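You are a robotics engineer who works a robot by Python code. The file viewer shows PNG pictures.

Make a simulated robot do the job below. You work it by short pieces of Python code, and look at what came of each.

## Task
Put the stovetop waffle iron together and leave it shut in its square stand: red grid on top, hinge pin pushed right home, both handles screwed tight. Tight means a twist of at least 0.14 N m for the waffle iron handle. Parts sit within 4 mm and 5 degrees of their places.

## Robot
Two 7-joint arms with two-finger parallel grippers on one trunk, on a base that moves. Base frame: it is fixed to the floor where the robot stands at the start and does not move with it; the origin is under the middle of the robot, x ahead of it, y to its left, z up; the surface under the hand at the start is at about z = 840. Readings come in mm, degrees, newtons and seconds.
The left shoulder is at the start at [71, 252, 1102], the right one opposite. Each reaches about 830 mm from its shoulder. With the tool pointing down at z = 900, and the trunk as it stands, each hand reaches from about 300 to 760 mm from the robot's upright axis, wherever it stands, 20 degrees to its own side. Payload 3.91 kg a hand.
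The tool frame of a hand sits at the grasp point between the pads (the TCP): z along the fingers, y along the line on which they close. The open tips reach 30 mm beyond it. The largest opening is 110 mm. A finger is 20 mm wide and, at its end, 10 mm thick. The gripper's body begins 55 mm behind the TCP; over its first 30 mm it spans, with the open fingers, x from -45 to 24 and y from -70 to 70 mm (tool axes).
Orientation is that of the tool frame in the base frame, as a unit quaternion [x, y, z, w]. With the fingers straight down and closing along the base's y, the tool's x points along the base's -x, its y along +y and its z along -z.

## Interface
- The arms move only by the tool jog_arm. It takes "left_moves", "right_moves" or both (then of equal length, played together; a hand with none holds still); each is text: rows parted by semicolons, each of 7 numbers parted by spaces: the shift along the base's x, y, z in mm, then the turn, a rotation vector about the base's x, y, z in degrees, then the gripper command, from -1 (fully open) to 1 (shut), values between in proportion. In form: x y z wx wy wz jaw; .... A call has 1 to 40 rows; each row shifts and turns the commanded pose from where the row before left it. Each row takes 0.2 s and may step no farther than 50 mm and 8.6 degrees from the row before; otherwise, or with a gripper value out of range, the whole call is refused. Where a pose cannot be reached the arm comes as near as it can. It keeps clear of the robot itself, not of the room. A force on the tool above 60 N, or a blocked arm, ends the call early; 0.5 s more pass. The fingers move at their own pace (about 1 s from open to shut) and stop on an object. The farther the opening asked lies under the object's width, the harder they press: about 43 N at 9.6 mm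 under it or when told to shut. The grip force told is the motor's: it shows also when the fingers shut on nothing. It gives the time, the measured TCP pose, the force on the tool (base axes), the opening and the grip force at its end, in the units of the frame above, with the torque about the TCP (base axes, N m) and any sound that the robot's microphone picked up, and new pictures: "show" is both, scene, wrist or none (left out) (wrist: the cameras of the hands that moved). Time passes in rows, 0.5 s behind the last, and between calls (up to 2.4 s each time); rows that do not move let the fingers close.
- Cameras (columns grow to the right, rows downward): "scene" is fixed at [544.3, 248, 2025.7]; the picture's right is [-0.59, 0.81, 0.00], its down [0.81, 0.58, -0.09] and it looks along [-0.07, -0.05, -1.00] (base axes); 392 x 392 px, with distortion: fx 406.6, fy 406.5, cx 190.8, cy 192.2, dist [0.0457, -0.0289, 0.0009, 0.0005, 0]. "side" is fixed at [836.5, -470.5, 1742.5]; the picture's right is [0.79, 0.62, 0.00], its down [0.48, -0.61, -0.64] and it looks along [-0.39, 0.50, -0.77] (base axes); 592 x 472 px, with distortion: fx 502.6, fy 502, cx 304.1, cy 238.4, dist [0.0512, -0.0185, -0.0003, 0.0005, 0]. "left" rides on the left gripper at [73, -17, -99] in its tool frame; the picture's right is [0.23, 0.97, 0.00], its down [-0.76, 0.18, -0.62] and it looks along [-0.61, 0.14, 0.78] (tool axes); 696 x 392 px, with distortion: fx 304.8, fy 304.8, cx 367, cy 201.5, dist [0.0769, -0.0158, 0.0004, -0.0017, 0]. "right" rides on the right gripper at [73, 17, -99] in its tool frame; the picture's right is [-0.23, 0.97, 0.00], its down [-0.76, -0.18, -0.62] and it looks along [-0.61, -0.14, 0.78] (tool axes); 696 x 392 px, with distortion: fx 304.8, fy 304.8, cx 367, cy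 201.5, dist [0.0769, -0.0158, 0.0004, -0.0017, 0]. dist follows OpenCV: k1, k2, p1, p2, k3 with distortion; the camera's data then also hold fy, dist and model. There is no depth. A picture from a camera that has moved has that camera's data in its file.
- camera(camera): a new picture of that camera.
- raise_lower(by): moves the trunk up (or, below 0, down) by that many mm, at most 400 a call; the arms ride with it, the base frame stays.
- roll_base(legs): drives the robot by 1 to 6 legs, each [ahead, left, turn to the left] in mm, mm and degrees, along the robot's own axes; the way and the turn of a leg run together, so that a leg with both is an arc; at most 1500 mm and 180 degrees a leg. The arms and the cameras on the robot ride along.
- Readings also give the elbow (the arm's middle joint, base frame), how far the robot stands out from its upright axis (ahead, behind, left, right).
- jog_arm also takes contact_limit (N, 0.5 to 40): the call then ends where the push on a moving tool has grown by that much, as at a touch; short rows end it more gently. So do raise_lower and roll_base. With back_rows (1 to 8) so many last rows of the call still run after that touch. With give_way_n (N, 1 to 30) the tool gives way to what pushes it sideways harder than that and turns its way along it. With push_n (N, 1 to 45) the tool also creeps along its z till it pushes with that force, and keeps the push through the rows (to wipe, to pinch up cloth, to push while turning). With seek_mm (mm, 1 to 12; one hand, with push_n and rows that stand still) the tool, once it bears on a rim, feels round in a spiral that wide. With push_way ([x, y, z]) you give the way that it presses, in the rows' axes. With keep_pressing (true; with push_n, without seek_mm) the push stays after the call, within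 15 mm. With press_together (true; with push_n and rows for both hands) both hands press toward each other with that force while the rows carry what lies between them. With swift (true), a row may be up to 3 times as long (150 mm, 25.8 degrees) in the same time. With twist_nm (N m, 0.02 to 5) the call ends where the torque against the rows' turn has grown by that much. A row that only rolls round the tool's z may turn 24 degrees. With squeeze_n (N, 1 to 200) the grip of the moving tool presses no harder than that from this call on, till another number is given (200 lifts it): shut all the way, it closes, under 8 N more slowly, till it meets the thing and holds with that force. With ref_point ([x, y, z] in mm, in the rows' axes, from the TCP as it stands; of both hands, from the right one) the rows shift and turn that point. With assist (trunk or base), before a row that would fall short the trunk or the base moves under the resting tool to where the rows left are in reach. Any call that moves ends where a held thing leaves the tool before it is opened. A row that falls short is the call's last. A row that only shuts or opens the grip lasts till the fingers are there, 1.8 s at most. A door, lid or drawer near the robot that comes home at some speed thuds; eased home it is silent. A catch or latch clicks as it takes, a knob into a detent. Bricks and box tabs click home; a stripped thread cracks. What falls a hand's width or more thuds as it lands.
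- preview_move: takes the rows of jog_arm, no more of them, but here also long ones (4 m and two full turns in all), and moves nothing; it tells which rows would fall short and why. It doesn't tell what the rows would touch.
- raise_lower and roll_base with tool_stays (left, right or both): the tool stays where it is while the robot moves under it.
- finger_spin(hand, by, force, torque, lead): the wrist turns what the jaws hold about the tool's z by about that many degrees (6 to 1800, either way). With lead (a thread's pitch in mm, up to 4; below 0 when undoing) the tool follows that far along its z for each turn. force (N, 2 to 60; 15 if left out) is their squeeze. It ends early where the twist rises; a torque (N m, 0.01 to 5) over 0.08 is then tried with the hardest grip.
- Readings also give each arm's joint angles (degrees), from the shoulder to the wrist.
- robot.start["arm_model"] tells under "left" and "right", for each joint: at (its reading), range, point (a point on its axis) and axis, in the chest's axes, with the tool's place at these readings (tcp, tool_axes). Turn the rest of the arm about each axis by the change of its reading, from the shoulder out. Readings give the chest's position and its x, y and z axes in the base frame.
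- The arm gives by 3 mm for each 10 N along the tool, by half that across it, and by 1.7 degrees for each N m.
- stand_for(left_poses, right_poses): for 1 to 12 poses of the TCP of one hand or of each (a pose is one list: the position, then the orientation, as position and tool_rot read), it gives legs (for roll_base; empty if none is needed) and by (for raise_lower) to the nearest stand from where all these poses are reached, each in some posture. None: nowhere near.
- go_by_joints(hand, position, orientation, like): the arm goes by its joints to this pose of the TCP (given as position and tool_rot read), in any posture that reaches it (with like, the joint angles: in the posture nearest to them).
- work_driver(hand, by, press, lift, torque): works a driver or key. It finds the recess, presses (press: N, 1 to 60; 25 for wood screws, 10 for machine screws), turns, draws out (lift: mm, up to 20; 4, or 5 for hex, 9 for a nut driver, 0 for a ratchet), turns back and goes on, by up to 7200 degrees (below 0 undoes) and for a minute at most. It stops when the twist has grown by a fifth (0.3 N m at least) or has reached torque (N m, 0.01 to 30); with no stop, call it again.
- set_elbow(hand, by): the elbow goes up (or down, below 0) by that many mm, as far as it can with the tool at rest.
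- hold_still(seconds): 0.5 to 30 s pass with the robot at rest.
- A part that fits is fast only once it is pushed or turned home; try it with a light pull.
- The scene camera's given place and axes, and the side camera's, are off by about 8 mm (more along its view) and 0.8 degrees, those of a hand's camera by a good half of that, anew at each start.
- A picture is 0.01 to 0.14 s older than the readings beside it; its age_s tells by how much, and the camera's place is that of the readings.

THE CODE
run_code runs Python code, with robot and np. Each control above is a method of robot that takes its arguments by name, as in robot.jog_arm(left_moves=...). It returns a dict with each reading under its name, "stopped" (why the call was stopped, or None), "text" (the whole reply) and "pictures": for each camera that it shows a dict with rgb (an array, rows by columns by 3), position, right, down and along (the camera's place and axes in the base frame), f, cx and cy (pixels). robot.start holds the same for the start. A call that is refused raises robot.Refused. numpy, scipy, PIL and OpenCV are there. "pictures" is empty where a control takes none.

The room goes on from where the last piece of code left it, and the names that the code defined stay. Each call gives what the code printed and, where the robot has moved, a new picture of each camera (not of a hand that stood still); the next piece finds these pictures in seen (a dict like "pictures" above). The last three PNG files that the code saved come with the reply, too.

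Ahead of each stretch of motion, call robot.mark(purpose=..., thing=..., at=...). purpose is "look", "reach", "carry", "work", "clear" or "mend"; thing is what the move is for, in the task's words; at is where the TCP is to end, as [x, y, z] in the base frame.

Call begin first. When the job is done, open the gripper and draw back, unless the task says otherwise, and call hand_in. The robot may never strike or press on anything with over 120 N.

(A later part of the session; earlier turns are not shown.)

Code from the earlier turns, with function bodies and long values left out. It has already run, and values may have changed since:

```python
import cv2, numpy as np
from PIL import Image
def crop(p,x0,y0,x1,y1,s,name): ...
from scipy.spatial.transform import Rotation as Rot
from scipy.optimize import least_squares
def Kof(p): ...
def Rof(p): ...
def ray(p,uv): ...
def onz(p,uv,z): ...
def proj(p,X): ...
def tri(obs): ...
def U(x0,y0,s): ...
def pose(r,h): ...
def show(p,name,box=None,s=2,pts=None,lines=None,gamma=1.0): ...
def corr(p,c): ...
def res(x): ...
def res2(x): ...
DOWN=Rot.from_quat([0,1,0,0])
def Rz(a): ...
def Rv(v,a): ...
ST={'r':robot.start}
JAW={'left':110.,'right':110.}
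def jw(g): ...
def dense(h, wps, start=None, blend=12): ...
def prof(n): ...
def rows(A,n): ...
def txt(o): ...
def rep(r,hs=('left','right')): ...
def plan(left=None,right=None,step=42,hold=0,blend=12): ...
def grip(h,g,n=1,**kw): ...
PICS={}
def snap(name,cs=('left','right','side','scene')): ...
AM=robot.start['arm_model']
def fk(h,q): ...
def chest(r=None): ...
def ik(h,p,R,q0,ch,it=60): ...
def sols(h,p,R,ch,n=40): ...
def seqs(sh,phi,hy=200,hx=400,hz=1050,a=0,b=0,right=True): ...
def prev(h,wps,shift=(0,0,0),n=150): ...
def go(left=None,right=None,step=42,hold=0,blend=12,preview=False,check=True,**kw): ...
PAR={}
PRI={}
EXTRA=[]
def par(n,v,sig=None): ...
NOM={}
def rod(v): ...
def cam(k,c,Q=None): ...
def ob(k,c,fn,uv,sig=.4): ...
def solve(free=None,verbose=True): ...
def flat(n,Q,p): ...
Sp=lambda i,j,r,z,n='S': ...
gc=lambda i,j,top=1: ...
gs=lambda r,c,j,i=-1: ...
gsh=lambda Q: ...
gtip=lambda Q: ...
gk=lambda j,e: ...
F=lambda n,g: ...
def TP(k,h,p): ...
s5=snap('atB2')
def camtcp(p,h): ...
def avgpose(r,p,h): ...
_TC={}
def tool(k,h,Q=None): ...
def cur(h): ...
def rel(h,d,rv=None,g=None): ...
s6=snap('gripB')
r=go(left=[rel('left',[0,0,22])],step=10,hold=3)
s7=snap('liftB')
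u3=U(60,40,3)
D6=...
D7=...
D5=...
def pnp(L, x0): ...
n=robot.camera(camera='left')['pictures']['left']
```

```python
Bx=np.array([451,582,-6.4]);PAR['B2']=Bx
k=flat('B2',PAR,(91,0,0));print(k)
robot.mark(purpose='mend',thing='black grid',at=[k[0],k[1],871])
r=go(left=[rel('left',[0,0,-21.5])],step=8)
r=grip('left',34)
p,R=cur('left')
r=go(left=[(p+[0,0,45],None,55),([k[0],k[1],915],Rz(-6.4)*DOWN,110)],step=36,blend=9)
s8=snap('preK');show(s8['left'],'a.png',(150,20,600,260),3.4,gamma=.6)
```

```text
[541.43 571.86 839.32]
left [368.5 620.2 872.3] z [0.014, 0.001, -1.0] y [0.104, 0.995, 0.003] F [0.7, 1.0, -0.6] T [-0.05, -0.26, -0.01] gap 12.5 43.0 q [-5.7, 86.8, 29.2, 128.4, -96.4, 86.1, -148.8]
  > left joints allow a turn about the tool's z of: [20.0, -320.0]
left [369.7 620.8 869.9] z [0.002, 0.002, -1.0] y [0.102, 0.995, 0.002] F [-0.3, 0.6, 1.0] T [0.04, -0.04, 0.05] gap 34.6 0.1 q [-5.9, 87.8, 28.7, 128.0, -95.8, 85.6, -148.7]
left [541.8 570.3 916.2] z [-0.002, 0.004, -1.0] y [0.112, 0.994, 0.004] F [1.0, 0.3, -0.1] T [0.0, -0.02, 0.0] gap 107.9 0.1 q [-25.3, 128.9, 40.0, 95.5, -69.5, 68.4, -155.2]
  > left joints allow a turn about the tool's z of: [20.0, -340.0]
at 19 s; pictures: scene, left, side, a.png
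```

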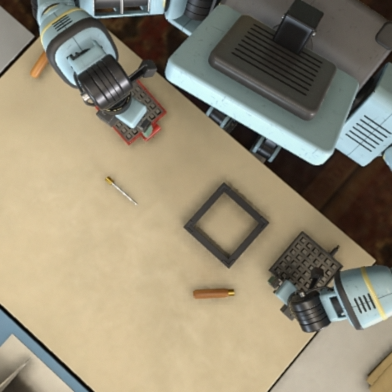

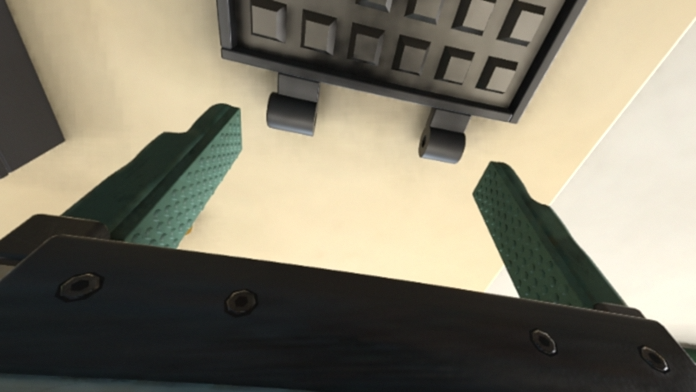

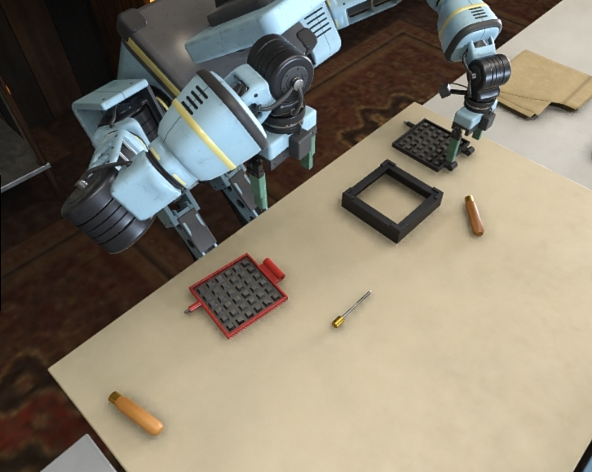

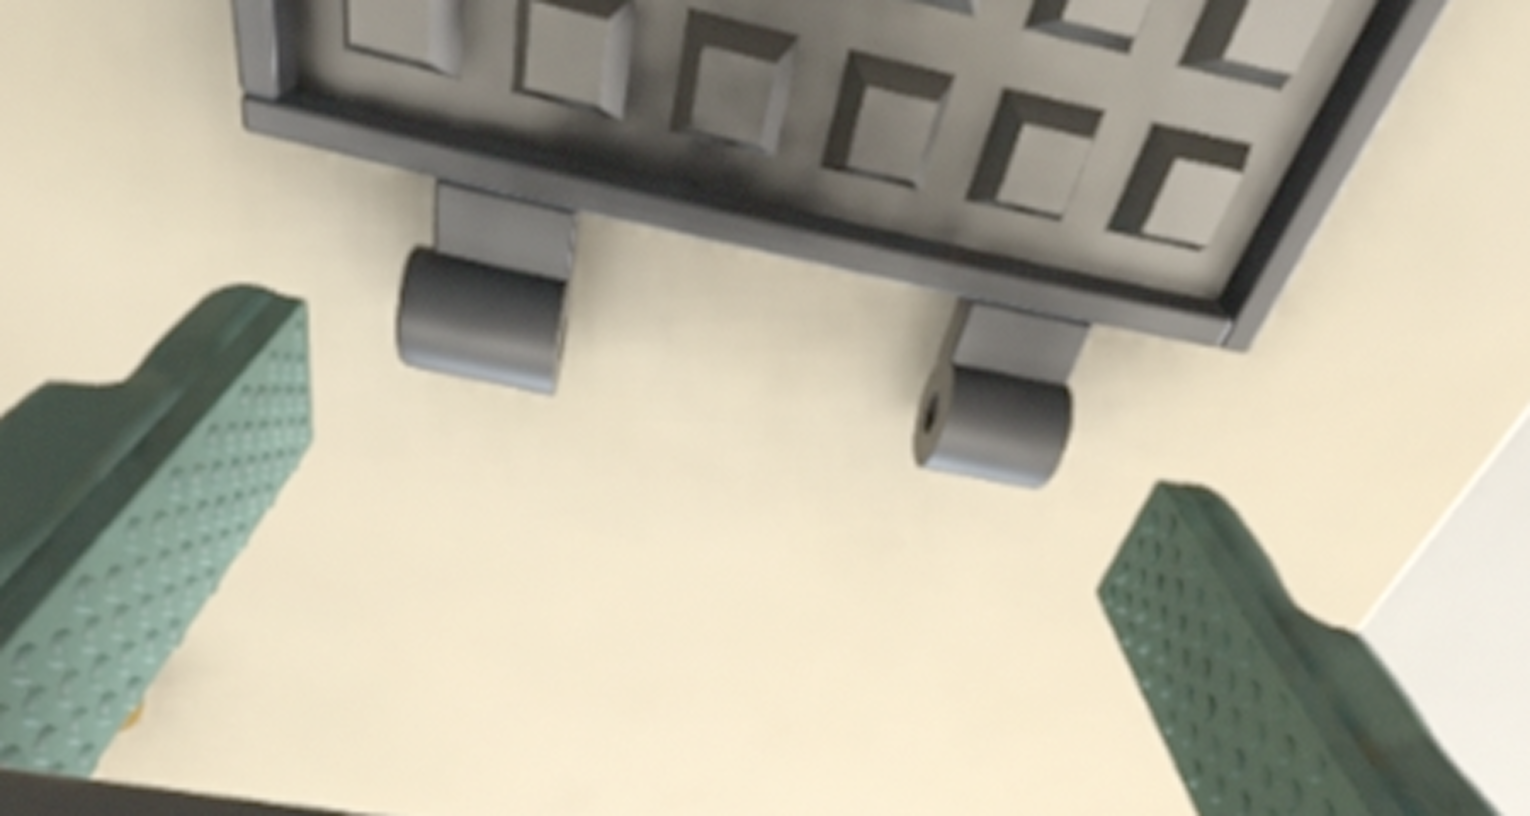

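```python
u4=U(150,20,3.4)
for k_,uv in {(5,0,-1,1):(345,47),(5,0,1,1):(459,75),(5,1,-1,1):(514,91),(5,1,1,1):(624,120),(5,2,-1):(690,9),(5,2,1):(796,36),(5,2,-1,1):(671,129),(5,3,-1):(851,50),(5,3,1):(954,73),(5,3,-1,1):(822,166),(5,3,1,1):(918,188),(5,4,-1):(1006,89),(5,4,1):(1104,111),(5,4,-1,1):(968,198),(5,4,1,1):(1061,221),(5,5,-1):(1155,124),(5,5,1):(1251,146),(5,5,-1,1):(1107,230),(5,5,1,1):(1200,251)}.items(): ob('preK','left',F('B2',gs(*k_)),u4(*uv))
for g_,uv in [(gc(1,-1),(243,128)),(gc(1,1),(1248,352)),(gk(1,2),(932,414)),(gk(-1,2),(562,335))]: ob('preK','left',F('B2',g_),u4(*uv),.5)
for X_,uv in [((10,-54,30),(306,300)),((-10,-54,30),(312,437)),((10,54,30),(1159,481)),((-10,54,30),(1097,592))]: ob('preK','left',TP('preK','left',X_),u4(*uv),1.2)
ob('preK','left',Sp(1,1,0,None),(64.5,140.5),.8)
PRI['B2']=(np.array([451,581.5,-6.3]),np.array([1.5,1.5,.5]))
solve(verbose=['c_l','zt','S','B','sdim','gdim','stem','kn','v_preK'])
def circ(c,ax,r,n=24):
    ax=np.array(ax,float);a=np.cross(ax,[.3,.5,.8]);a/=np.linalg.norm(a);b=np.cross(ax,a)
    return [np.array(c)+r*(np.cos(t)*a+np.sin(t)*b) for t in np.linspace(0,2*np.pi,n+1)]
kn=PAR['kn'];L=[[flat('B2',PAR,q) for q in circ((kn[0],v,kn[1]),(0,1,0),9)] for v in (-kn[3],-kn[2],kn[2],kn[3])]
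show(cam('preK','left'),'a.png',(240,60,490,180),6,lines=L,gamma=.6)
```

```text
cost 93.5 n 439
c_left [-0.03, -0.94, 10.96, 0.3, -0.2, 0.37] +- [0.37 0.37 0.53 0.13 0.13 0.12]
zt [839.43] +- [0.73]
S [483.26, 327.59, -6.52] +- [0.74 0.69 0.15]
B [451.06, 579.91, -6.09] +- [0.65 0.47 0.14]
sdim [84.97, 36.51, 42.69, 64.99, 75.73, 84.81] +- [0.33 0.88 0.77 0.42 0.54 0.29]
gdim [74.02, 12.62, 4.74, 22.27, 7.43] +- [0.24 0.46 0.43 0.07 0.03]
stem [29.65, 6.79, 25.97, 11.79] +- [0.24 1.04 0.4  0.3 ]
kn [92.78, 14.38, 29.71, 51.61] +- [0.61 0.98 0.26 0.52]
B2 [451.42, 582.15, -6.05] +- [0.57 0.56 0.18]
v_preK_left [-0.11, -0.0, -0.73, -0.05, 0.01, -0.01] +- [0.51 0.51 0.43 0.11 0.12 0.11]
  outlier 150 preK left [333.18  54.94] [-1.27 -0.98]
at 19 s; pictures: a.png
```

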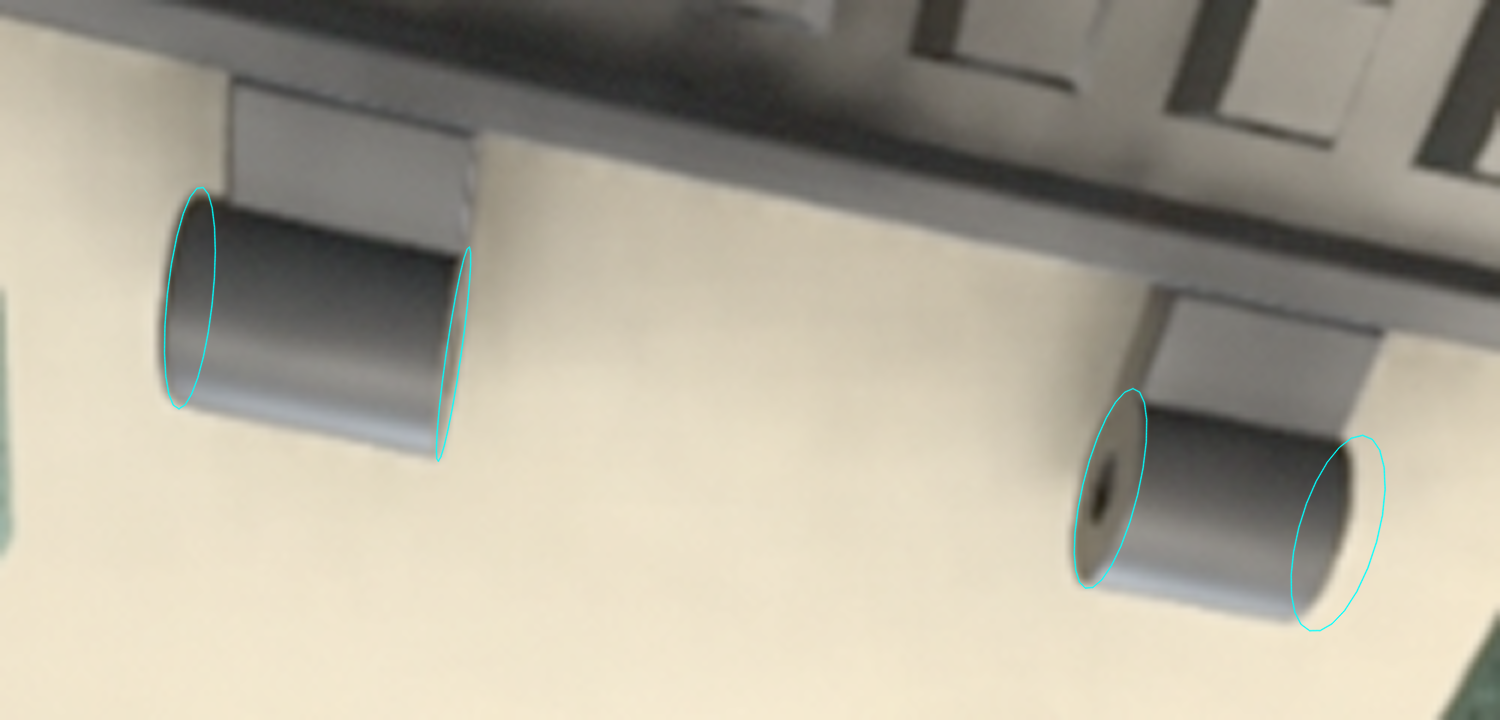

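```python
def gridpose(n,th,piv,off=(0,0,0),z0=0):
    # grid frame tilted (hinge end up) by th about the point piv of the grid frame
    Ry=Rz(PAR[n][2]);Rt=Rv([0,1,0],-th);piv=np.array(piv,float)
    return flat(n,PAR,np.array([0,0,z0])+piv-Rt.apply(piv)+off),Ry*Rt
GT=np.array([92.3,-1.9,31.6])
def tcp_of(gp,gt=GT,Rg=DOWN): return gp[0]+gp[1].apply(gt),gp[1]*Rg
up=[tcp_of(gridpose('B2',t,(-108,0,1.5))) for t in (0,13,26,39,52)]
car=[tcp_of(gridpose('B2',52,(-108,0,1.5),(0,-30,58))),tcp_of(gridpose('S',52,(-85,0,0),(2.5,25,40),36.5))]
dn=[tcp_of(gridpose('S',t,(-85,0,0),(o,0,0),36.5)) for t,o in ((52,2.5),(39,2.5),(26,2.5),(15,2),(6,1),(0,0))]
for w in up+car+dn: print(w[0])
prev('left',up+car+dn,n=400)
robot.mark(purpose='reach',thing='black grid',at=list(up[0][0]))
r=go(left=[up[0]+(110,)],step=14)
s9=snap('atK');show(s9['left'],'a.png',(120,20,620,280),3,gamma=.6)
```

```text
[543.01 570.53 871.03]
[531.17 571.79 915.32]
[509.73 574.06 955.79]
[479.78 577.23 990.38]
[ 442.87  581.15 1017.3 ]
[ 439.7   551.32 1075.3 ]
[ 487.63  350.35 1075.1 ]
[ 484.79  325.51 1035.1 ]
[ 518.22  321.69 1012.07]
[545.64 318.55 982.06]
[562.61 316.62 952.34]
[571.49 315.6  925.89]
[574.75 315.23 907.53]
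left left hand would fall short: row 7, 12, 13 (row 7: joint 4 at its end (1 is at the shoulder); short by 197.0 mm and 0.0 degrees; another posture of the arm reaches the last pose; with assist the robot looks for a place from which the rows are in reach)
left [542.3 571.9 869.9] z [0.002, -0.0, -1.0] y [0.112, 0.994, 0.0] F [-0.5, -1.4, 0.6] T [0.04, 0.01, 0.02] gap 107.8 0.2 q [-30.3, 129.5, 38.7, 95.0, -71.6, 62.4, -154.7]
  > left joints allow a turn about the tool's z of: [20.0, -340.0]
at 20 s; pictures: scene, left, side, a.png
```

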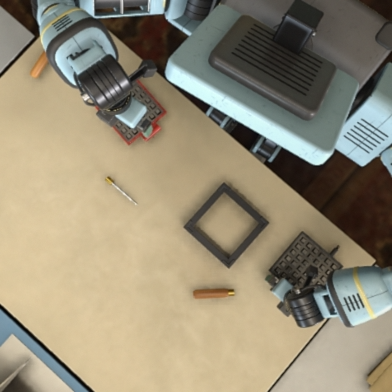

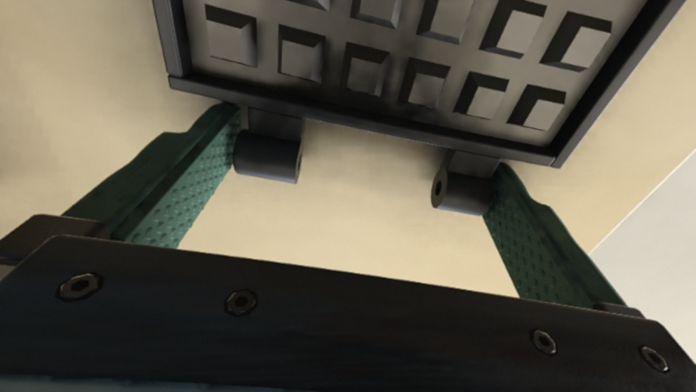

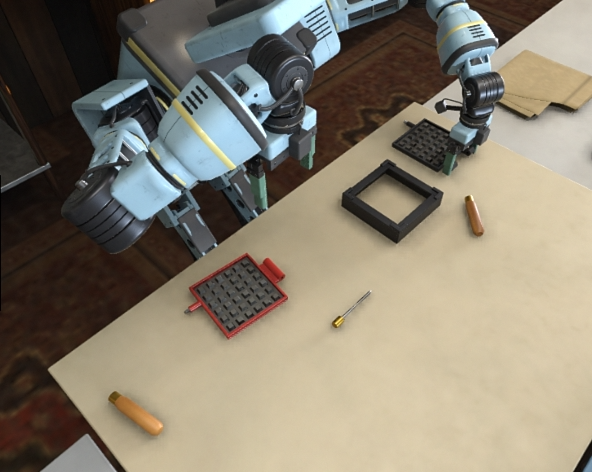

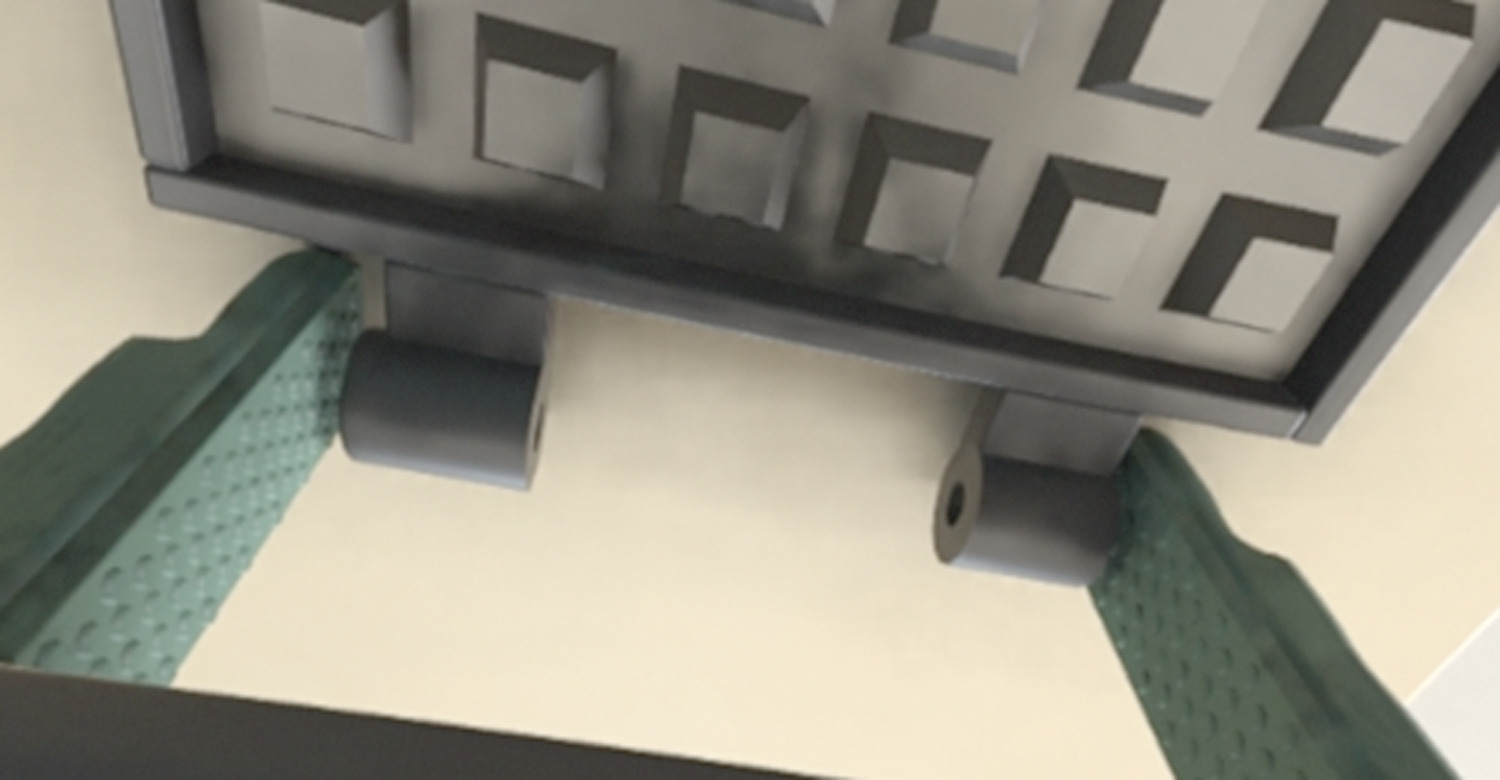

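```python
HB=np.array([92.3,-1.9,13.5])
def tcp2(n,th,al,piv,off=(0,0,0),z0=0):
    t,R=gridpose(n,th,piv,off,z0);Rt=Rz(PAR[n][2])*Rv([0,1,0],-al)
    return t+R.apply(HB)+Rt.apply([0,0,17.5]),Rt*DOWN
def pathB(al,TH=52):
    up=[tcp2('B2',t,al*t/TH,(-108,0,1.5)) for t in np.linspace(0,TH,5)[1:]]
    car=[tcp2('B2',TH,al,(-108,0,1.5),(0,-30,65)),tcp2('S',TH,al,(-85,0,0),(2.5,25,45),36.5)]
    dn=[tcp2('S',t,al*t/TH,(-85,0,0),(o,0,0),36.5) for t,o in ((TH,2.5),(39,2.5),(26,2.5),(15,2),(6,1),(0,0))]
    return up,car,dn
for al in (0,12,22,32,42):
    print(al,end=' ');prev('left',sum(pathB(al),[]),n=200)
```

```text
0 left left hand would fall short: row 7, 8, 9, 10, 11, 12 (row 7: joint 2 at its end (1 is at the shoulder); short by 15.0 mm and 0.0 degrees; another posture of the arm reaches the last pose; with assist t
12 left left hand would fall short: row 9, 10, 11, 12 (row 9: joint 2 at its end (1 is at the shoulder); short by 31.0 mm and 2.0 degrees; another posture of the arm reaches the last pose; with assist the rob
22 left left hand would fall short: row 9, 10, 11, 12 (row 9: joint 2 at its end (1 is at the shoulder); short by 9.0 mm and 1.0 degrees; another posture of the arm reaches the last pose; with assist the robo
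32 left left hand would fall short: row 10, 11, 12 (row 10: joint 2 at its end (1 is at the shoulder); short by 25.0 mm and 5.0 degrees; another posture of the arm reaches the last pose; with assist the robot
42 left left hand would fall short: row 10, 11, 12 (row 10: joint 2 at its end (1 is at the shoulder); short by 14.0 mm and 4.0 degrees; another posture of the arm reaches the last pose; with assist the robot
at 20 s; pictures: scene, side
```

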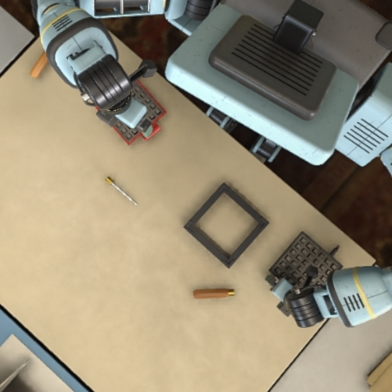

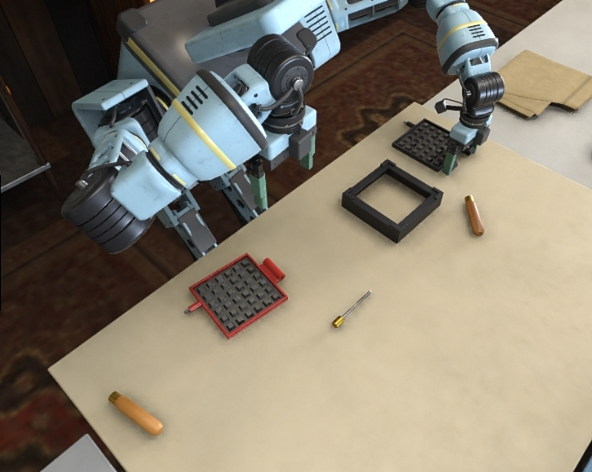

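```python
def pathB(al,TH=52,fw=50,bk=0,lift=60):
    up=[tcp2('B2',t,al*t/TH,(-108,0,1.5)) for t in np.linspace(0,TH,5)[1:]]
    car=[tcp2('B2',TH,al,(-108,0,1.5),(-bk,0,15)),tcp2('B2',TH,al,(-108,0,1.5),(fw,-70,lift)),tcp2('S',TH,al,(-85,0,0),(fw-40,50,lift-15),36.5)]
    dn=[tcp2('S',t,al*t/TH,(-85,0,0),(o,0,0),36.5) for t,o in ((TH,2.5),(39,2.5),(26,2.5),(15,2),(6,1),(0,0))]
    return up,car,dn
for al,TH,fw,bk in ((52,52,55,0),(52,52,70,0),(47,52,55,0),(47,52,55,15),(42,52,50,30),(35,52,45,50),(25,52,45,80)):
    print(al,TH,fw,bk,end=' ');prev('left',sum(pathB(al,TH,fw,bk),[]),n=140)
for sh in ((0,-60,0),(0,-100,0),(0,-130,0),(0,0,100)):
    print(sh,end=' ');u_,c_,d_=pathB(35);prev('left',u_+c_[:2]+[(w[0]-sh,w[1]) for w in c_[2:]+d_],n=140)
```

```text
52 52 55 0 left left hand would fall short: row 11, 12, 13 (row 11: joint 2 at its end (1 is at the shoulder); short by 6.0 mm and 2.0 degrees; another post
52 52 70 0 left left hand would fall short: row 11, 12, 13 (row 11: joint 2 at its end (1 is at the shoulder); short by 5.0 mm and 2.0 degrees; another post
47 52 55 0 left left hand would fall short: row 11, 12, 13 (row 11: joint 2 at its end (1 is at the shoulder); short by 9.0 mm and 2.0 degrees; another post
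47 52 55 15 left left hand would fall short: row 11, 12, 13 (row 11: joint 2 at its end (1 is at the shoulder); short by 9.0 mm and 3.0 degrees; another post
42 52 50 30 left left hand would fall short: row 11, 12, 13 (row 11: joint 2 at its end (1 is at the shoulder); short by 15.0 mm and 4.0 degrees; another pos
35 52 45 50 left left hand would fall short: row 11, 12, 13 (row 11: joint 2 at its end (1 is at the shoulder); short by 22.0 mm and 5.0 degrees; another pos
25 52 45 80 left left hand would fall short: row 10, 11, 12, 13 (row 10: joint 2 at its end (1 is at the shoulder); short by 8.0 mm and 1.0 degrees; another 
(0, -60, 0) left every row is in reach
(0, -100, 0) left every row is in reach
(0, -130, 0) left every row is in reach
(0, 0, 100) left left hand would fall short: row 11, 12, 13 (row 11: joint 1, 2 at its end (1 is at the shoulder); short by 22.0 mm and 5.0 degrees; another
at 20 s; pictures: scene, side
```

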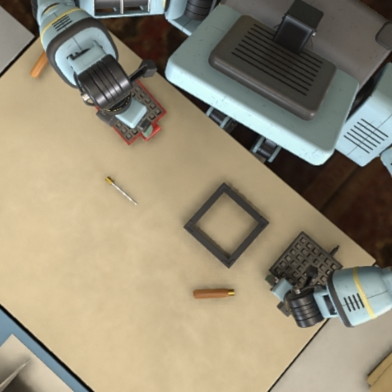

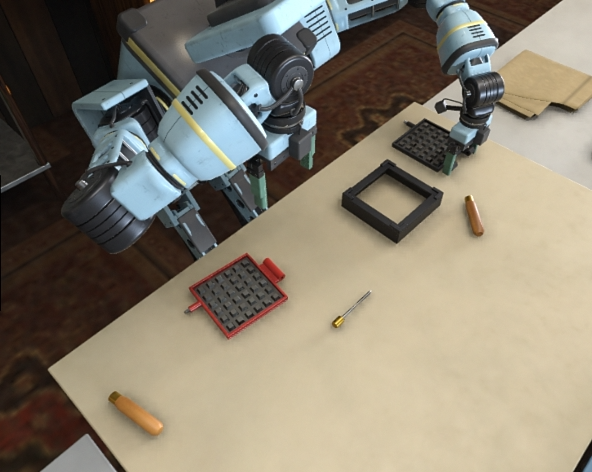

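```python
def follow(h,q,wps,ch,start,elb=None,pr=True):
    # follows waypoints; elb: wanted elbow height
    p,R=start;c,A=ch;lo,hi=np.array(AM[h]['range']).T
    for w in wps:
        rv=(w[1]*R.inv()).as_rotvec()
        for t in np.linspace(0,1,9)[1:]:
            pp,RR,pts,ax=fk(h,q);J=np.r_[np.cross(ax,pp-pts).T/300,ax.T];N=np.linalg.svd(J)[2][-1]
            x=(q-(lo+hi)/2)/((hi-lo)/2);q=q-N*np.clip(N@(x**7)*12,-3,3)
            q2=ik(h,p+(np.array(w[0])-p)*t,Rot.from_rotvec(rv*t)*R,q,ch)
            if q2 is None: print('fail',np.round(w[0]),np.round(q));return None
            q=q2
        p,R=np.array(w[0],float),w[1]
        if pr: print(np.round(p),np.round(q),np.round(c+A@fk(h,q)[2][3]))
    return q
def selfmotion(h,q,p,R,ch,sgn,n=40,every=4):
    c,A=ch;N0=None;out=[]
    for i in range(n):
        pp,RR,pts,ax=fk(h,q);J=np.r_[np.cross(ax,pp-pts).T/300,ax.T];N=np.linalg.svd(J)[2][-1]
        if N0 is None: N*=sgn*np.sign((A@(fk(h,q+N)[2][3]-pts[3]))[2])
        else: N*=np.sign(N@N0)
        N0=N;q=ik(h,p,R,q+5*N,ch)
        if q is None: break
        out.append(q)
        if i%every==every-1: print('  ',i,np.round(q),np.round(c+A@fk(h,q)[2][3]))
    return out
u_,c_,d_=pathB(42,52,40)
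q=follow('left',np.array(ST['r']['left_joint angles']),u_+c_[:1],chest(),cur('left'))
O=selfmotion('left',q,*c_[0],chest(),-1)
```

```text
[532. 572. 915.] [ -23.  121.   41.  106.  -82.   62. -148.] [ 244.  724. 1196.]
[511. 574. 956.] [ -13.  111.   40.  117.  -91.   62. -142.] [ 192.  753. 1184.]
[482. 577. 991.] [  -4.   98.   40.  128. -101.   66. -139.] [ 138.  775. 1143.]
[ 445.  581. 1019.] [   2.   82.   45.  138. -108.   73. -141.] [  91.  781. 1069.]
[ 445.  581. 1034.] [   3.   84.   47.  137. -105.   74. -141.] [  94.  782. 1078.]
   3 [  17.   82.   34.  137. -106.   77. -142.] [ 100.  780. 1063.]
   7 [  32.   76.   23.  137. -107.   83. -143.] [ 112.  775. 1034.]
   11 [  43.   67.   17.  137. -111.   94. -147.] [138. 758. 986.]
   15 [  50.   55.   17.  137. -115.  106. -152.] [174. 725. 936.]
   19 [  55.   45.   18.  137. -120.  115. -158.] [204. 692. 906.]
   23 [  55.   45.   18.  137. -120.  115. -158.] [204. 692. 906.]
   27 [  55.   45.   18.  137. -120.  115. -158.] [204. 692. 906.]
   31 [  55.   45.   18.  137. -120.  115. -158.] [204. 692. 906.]
   35 [  55.   45.   18.  137. -120.  115. -158.] [204. 692. 906.]
   39 [  55.   45.   18.  137. -120.  115. -158.] [204. 692. 906.]
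at 20 s; pictures: none, as the robot has not moved
```

```python
for i in (7,10): print(i);follow('left',O[i],c_[1:]+d_,chest(),c_[0])
robot.mark(purpose='reach',thing='black grid',at=[543,571,871])
r=grip('left',0)
s10=snap('gripK')
robot.mark(purpose='carry',thing='black grid',at=[575,315,908])
r=go(left=u_+c_[:1],step=26,blend=6,hold=3)
s11=snap('hangK')
show(s10['left'],'a.png',(120,0,620,260),3,gamma=.6);show(s11['left'],'b.png',(120,0,620,260),3,gamma=.6);show(s11['side'],'c.png',(370,20,520,190),6,gamma=.6)
```

```text
7
[ 478.  507. 1079.] [  20.  117.   24.  134.  -97.   53. -121.] [ 136.  738. 1257.]
[ 491.  375. 1082.] [  3. 141.  45. 132. -99.  52. -95.] [ 224.  642. 1332.]
[ 487.  325. 1037.] [ -15.  145.   58.  133. -110.   62.  -83.] [ 294.  618. 1294.]
[ 520.  321. 1013.] [ -27.  145.   66.  121. -101.   66.  -98.] [ 328.  618. 1248.]
fail [547. 318. 982.] [ -35.  147.   71.  111.  -94.   70. -108.]
10
[ 478.  507. 1079.] [  89.   64.  -26.  134. -111.   99. -132.] [ 232.  741. 1041.]
[ 491.  375. 1082.] [ 111.   44.  -54.  132. -117.  105. -112.] [ 338.  662. 1080.]
[ 487.  325. 1037.] [ 119.   40.  -72.  133. -121.   98. -100.] [ 355.  639. 1104.]
[ 520.  321. 1013.] [ 123.   38.  -80.  121. -112.   91. -105.] [ 360.  631. 1123.]
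[547. 318. 982.] [ 124.   35.  -85.  109. -103.   88. -112.] [ 371.  613. 1126.]
[564. 317. 952.] [ 124.   31.  -89.   99.  -96.   87. -118.] [ 381.  594. 1123.]
[572. 316. 925.] [ 123.   28.  -92.   91.  -91.   87. -124.] [ 389.  577. 1117.]
[575. 315. 907.] [ 122.   26.  -94.   85.  -87.   87. -127.] [ 394.  565. 1112.]
left [542.4 572.1 869.9] z [0.002, -0.0, -1.0] y [0.112, 0.994, 0.0] F [0.6, 1.0, 0.3] T [-0.06, 0.09, -0.03] gap 102.8 43.1 q [-30.3, 129.5, 38.7, 95.0, -71.6, 62.4, -154.7]
STOPPED: stopped in row 6 (left hand): the held thing left the tool; the commanded pose is now the measured one
left [513.6 574.3 952.2] z [0.341, -0.036, -0.939] y [0.107, 0.994, 0.001] F [0.2, -1.0, -0.3] T [0.04, 0.01, 0.05] gap 0.2 29.5 q [-11.5, 112.6, 36.7, 116.0, -89.9, 60.4, -142.3]
  > left joints allow a turn about the tool's z of: [30.0, -310.0]
  > stopped in row 6 (left hand): the held thing left the tool; the commanded pose is now the measured one
at 23 s; pictures: scene, left, side, a.png, b.png, c.png
```

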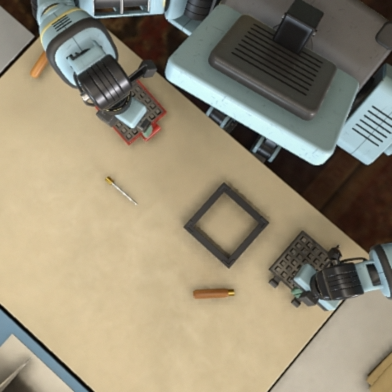

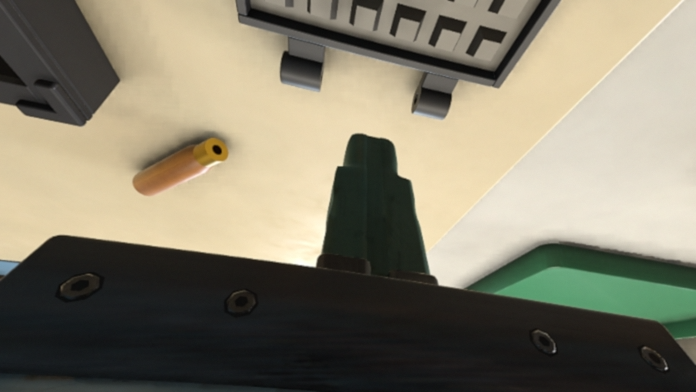

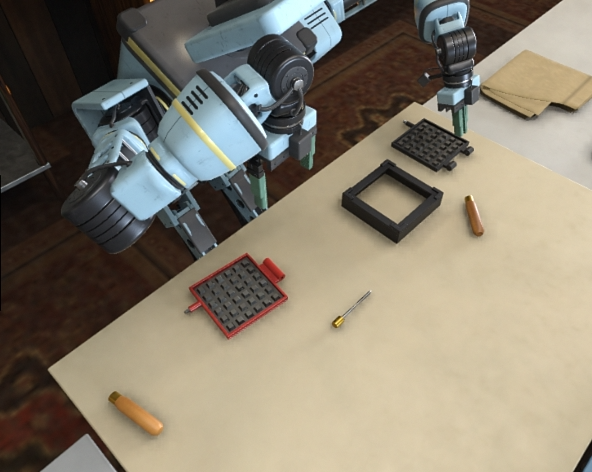

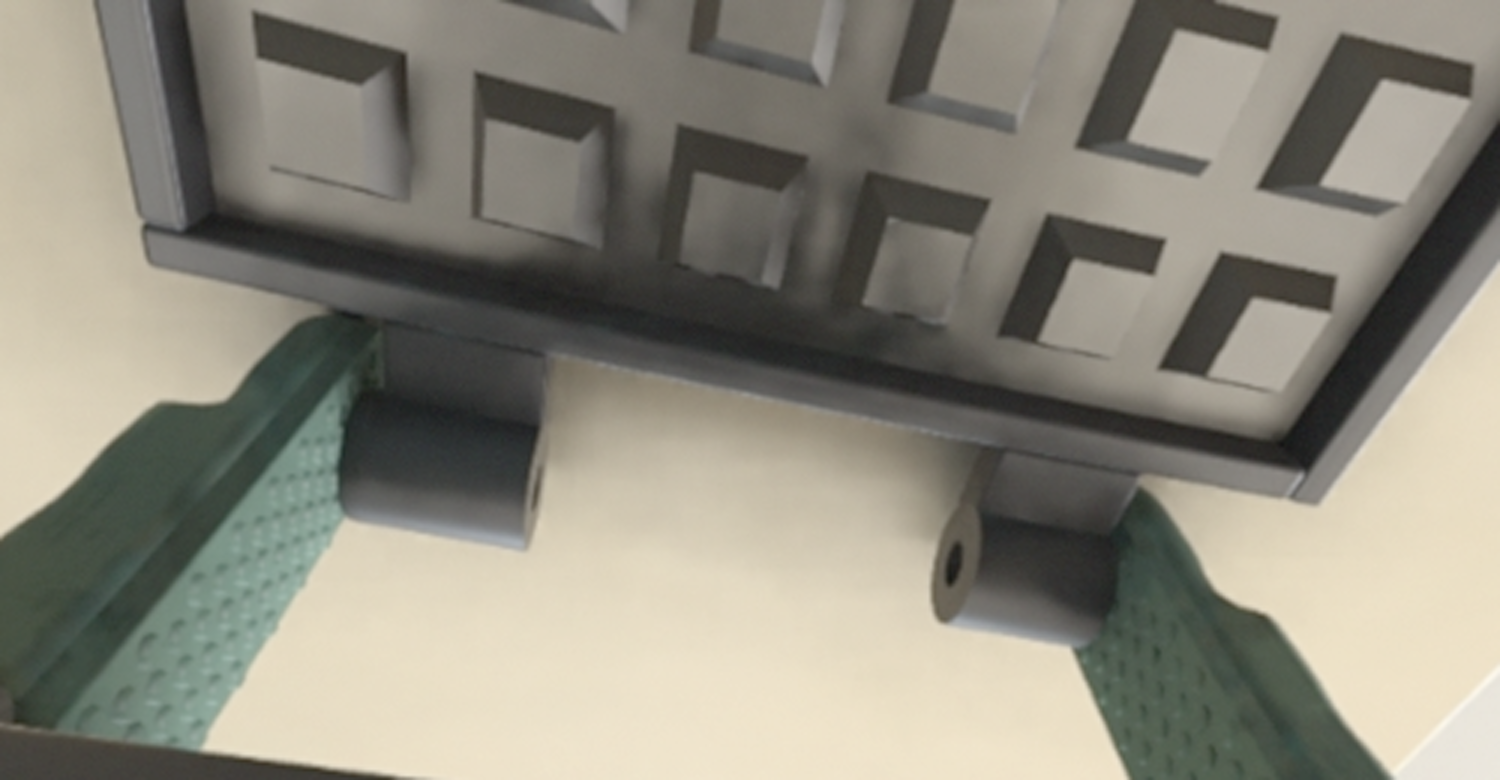

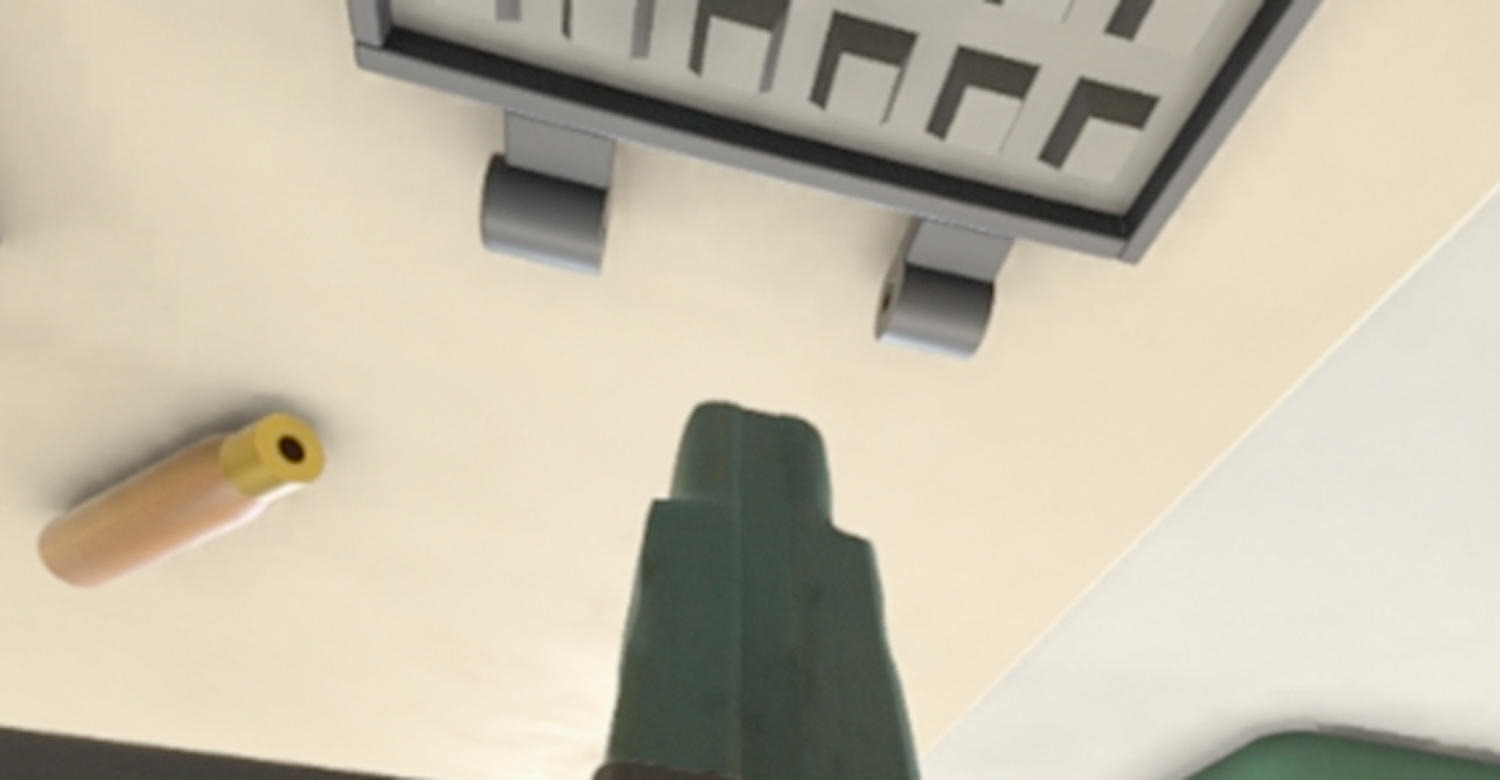

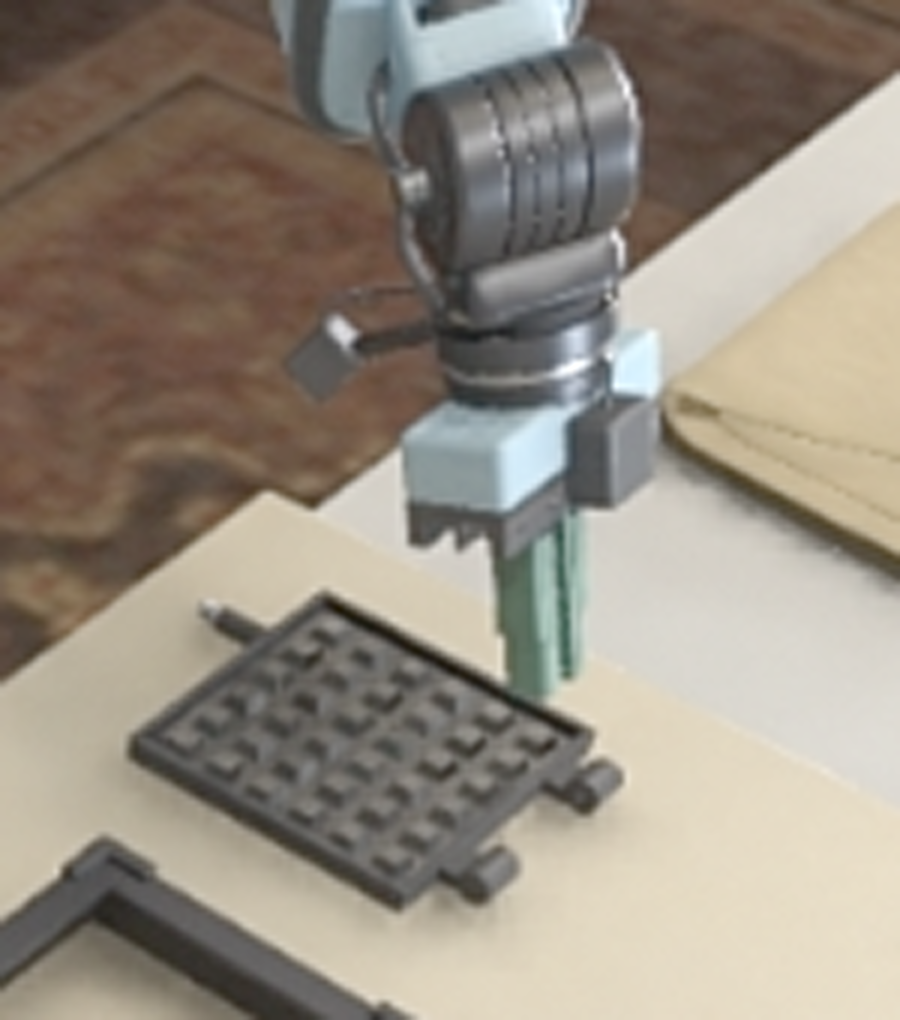

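```python
u5=U(120,0,3)
D10={(5,0,-1):(253,12),(5,0,1):(406,53),(5,1,-1):(476,71),(5,1,1):(615,110),(5,1,-1,1):(472,218),(5,2,-1):(679,125),(5,2,1):(808,158),(5,3,-1):(867,172),(5,3,1):(991,201),(5,4,-1):(1047,213),(5,4,1):(1167,240),(5,4,-1,1):(998,336),(5,5,-1):(1222,253),(5,5,1):(1338,277),(5,5,-1,1):(1158,368),(4,4,-1,1):(1075,147),(4,5,-1,1):(1256,187),(4,5,-1):(1343,33),(4,3,-1,1):(887,102)}
p=cam('gripK','left');L=[(p,gs(*k_)(PAR),u5(*uv)) for k_,uv in D10.items()]+[(p,gc(1,-1)(PAR),u5(146,265)),(p,gc(1,1)(PAR),u5(1319,505))]
t,R=pnp(L,(flat('B2',PAR,(0,0,0)),np.eye(3)));print(t,Rot.from_matrix(R).as_euler('ZYX',degrees=True))
tt,RT=tool('gripK','left');print('tcp in grid',R.T@(tt-t))
kn=PAR['kn'];LL=[[t+R@q for q in circ((92.5,v,13.5),(0,1,0),8.7)] for v in (-52,-29.7,29.7,48.5)]+[[tt+RT@np.array(q) for q in [[10,y,-30],[10,y,30],[-10,y,30],[-10,y,-30]]] for y in (-51.4,51.4)]
show(p,'a.png',(170,80,330,210),8,lines=LL,gamma=.5);show(p,'b.png',(410,130,570,260),8,lines=LL,gamma=.5)
show(PICS['atK']['left'],'c.png',(410,130,570,260),8,gamma=.5)
```

```text
rms 0.45
[451.73 582.59 839.11] [-5.97 -0.62 -0.07]
tcp in grid [91.95 -1.55 30.07]
at 23 s; pictures: a.png, b.png, c.png
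```

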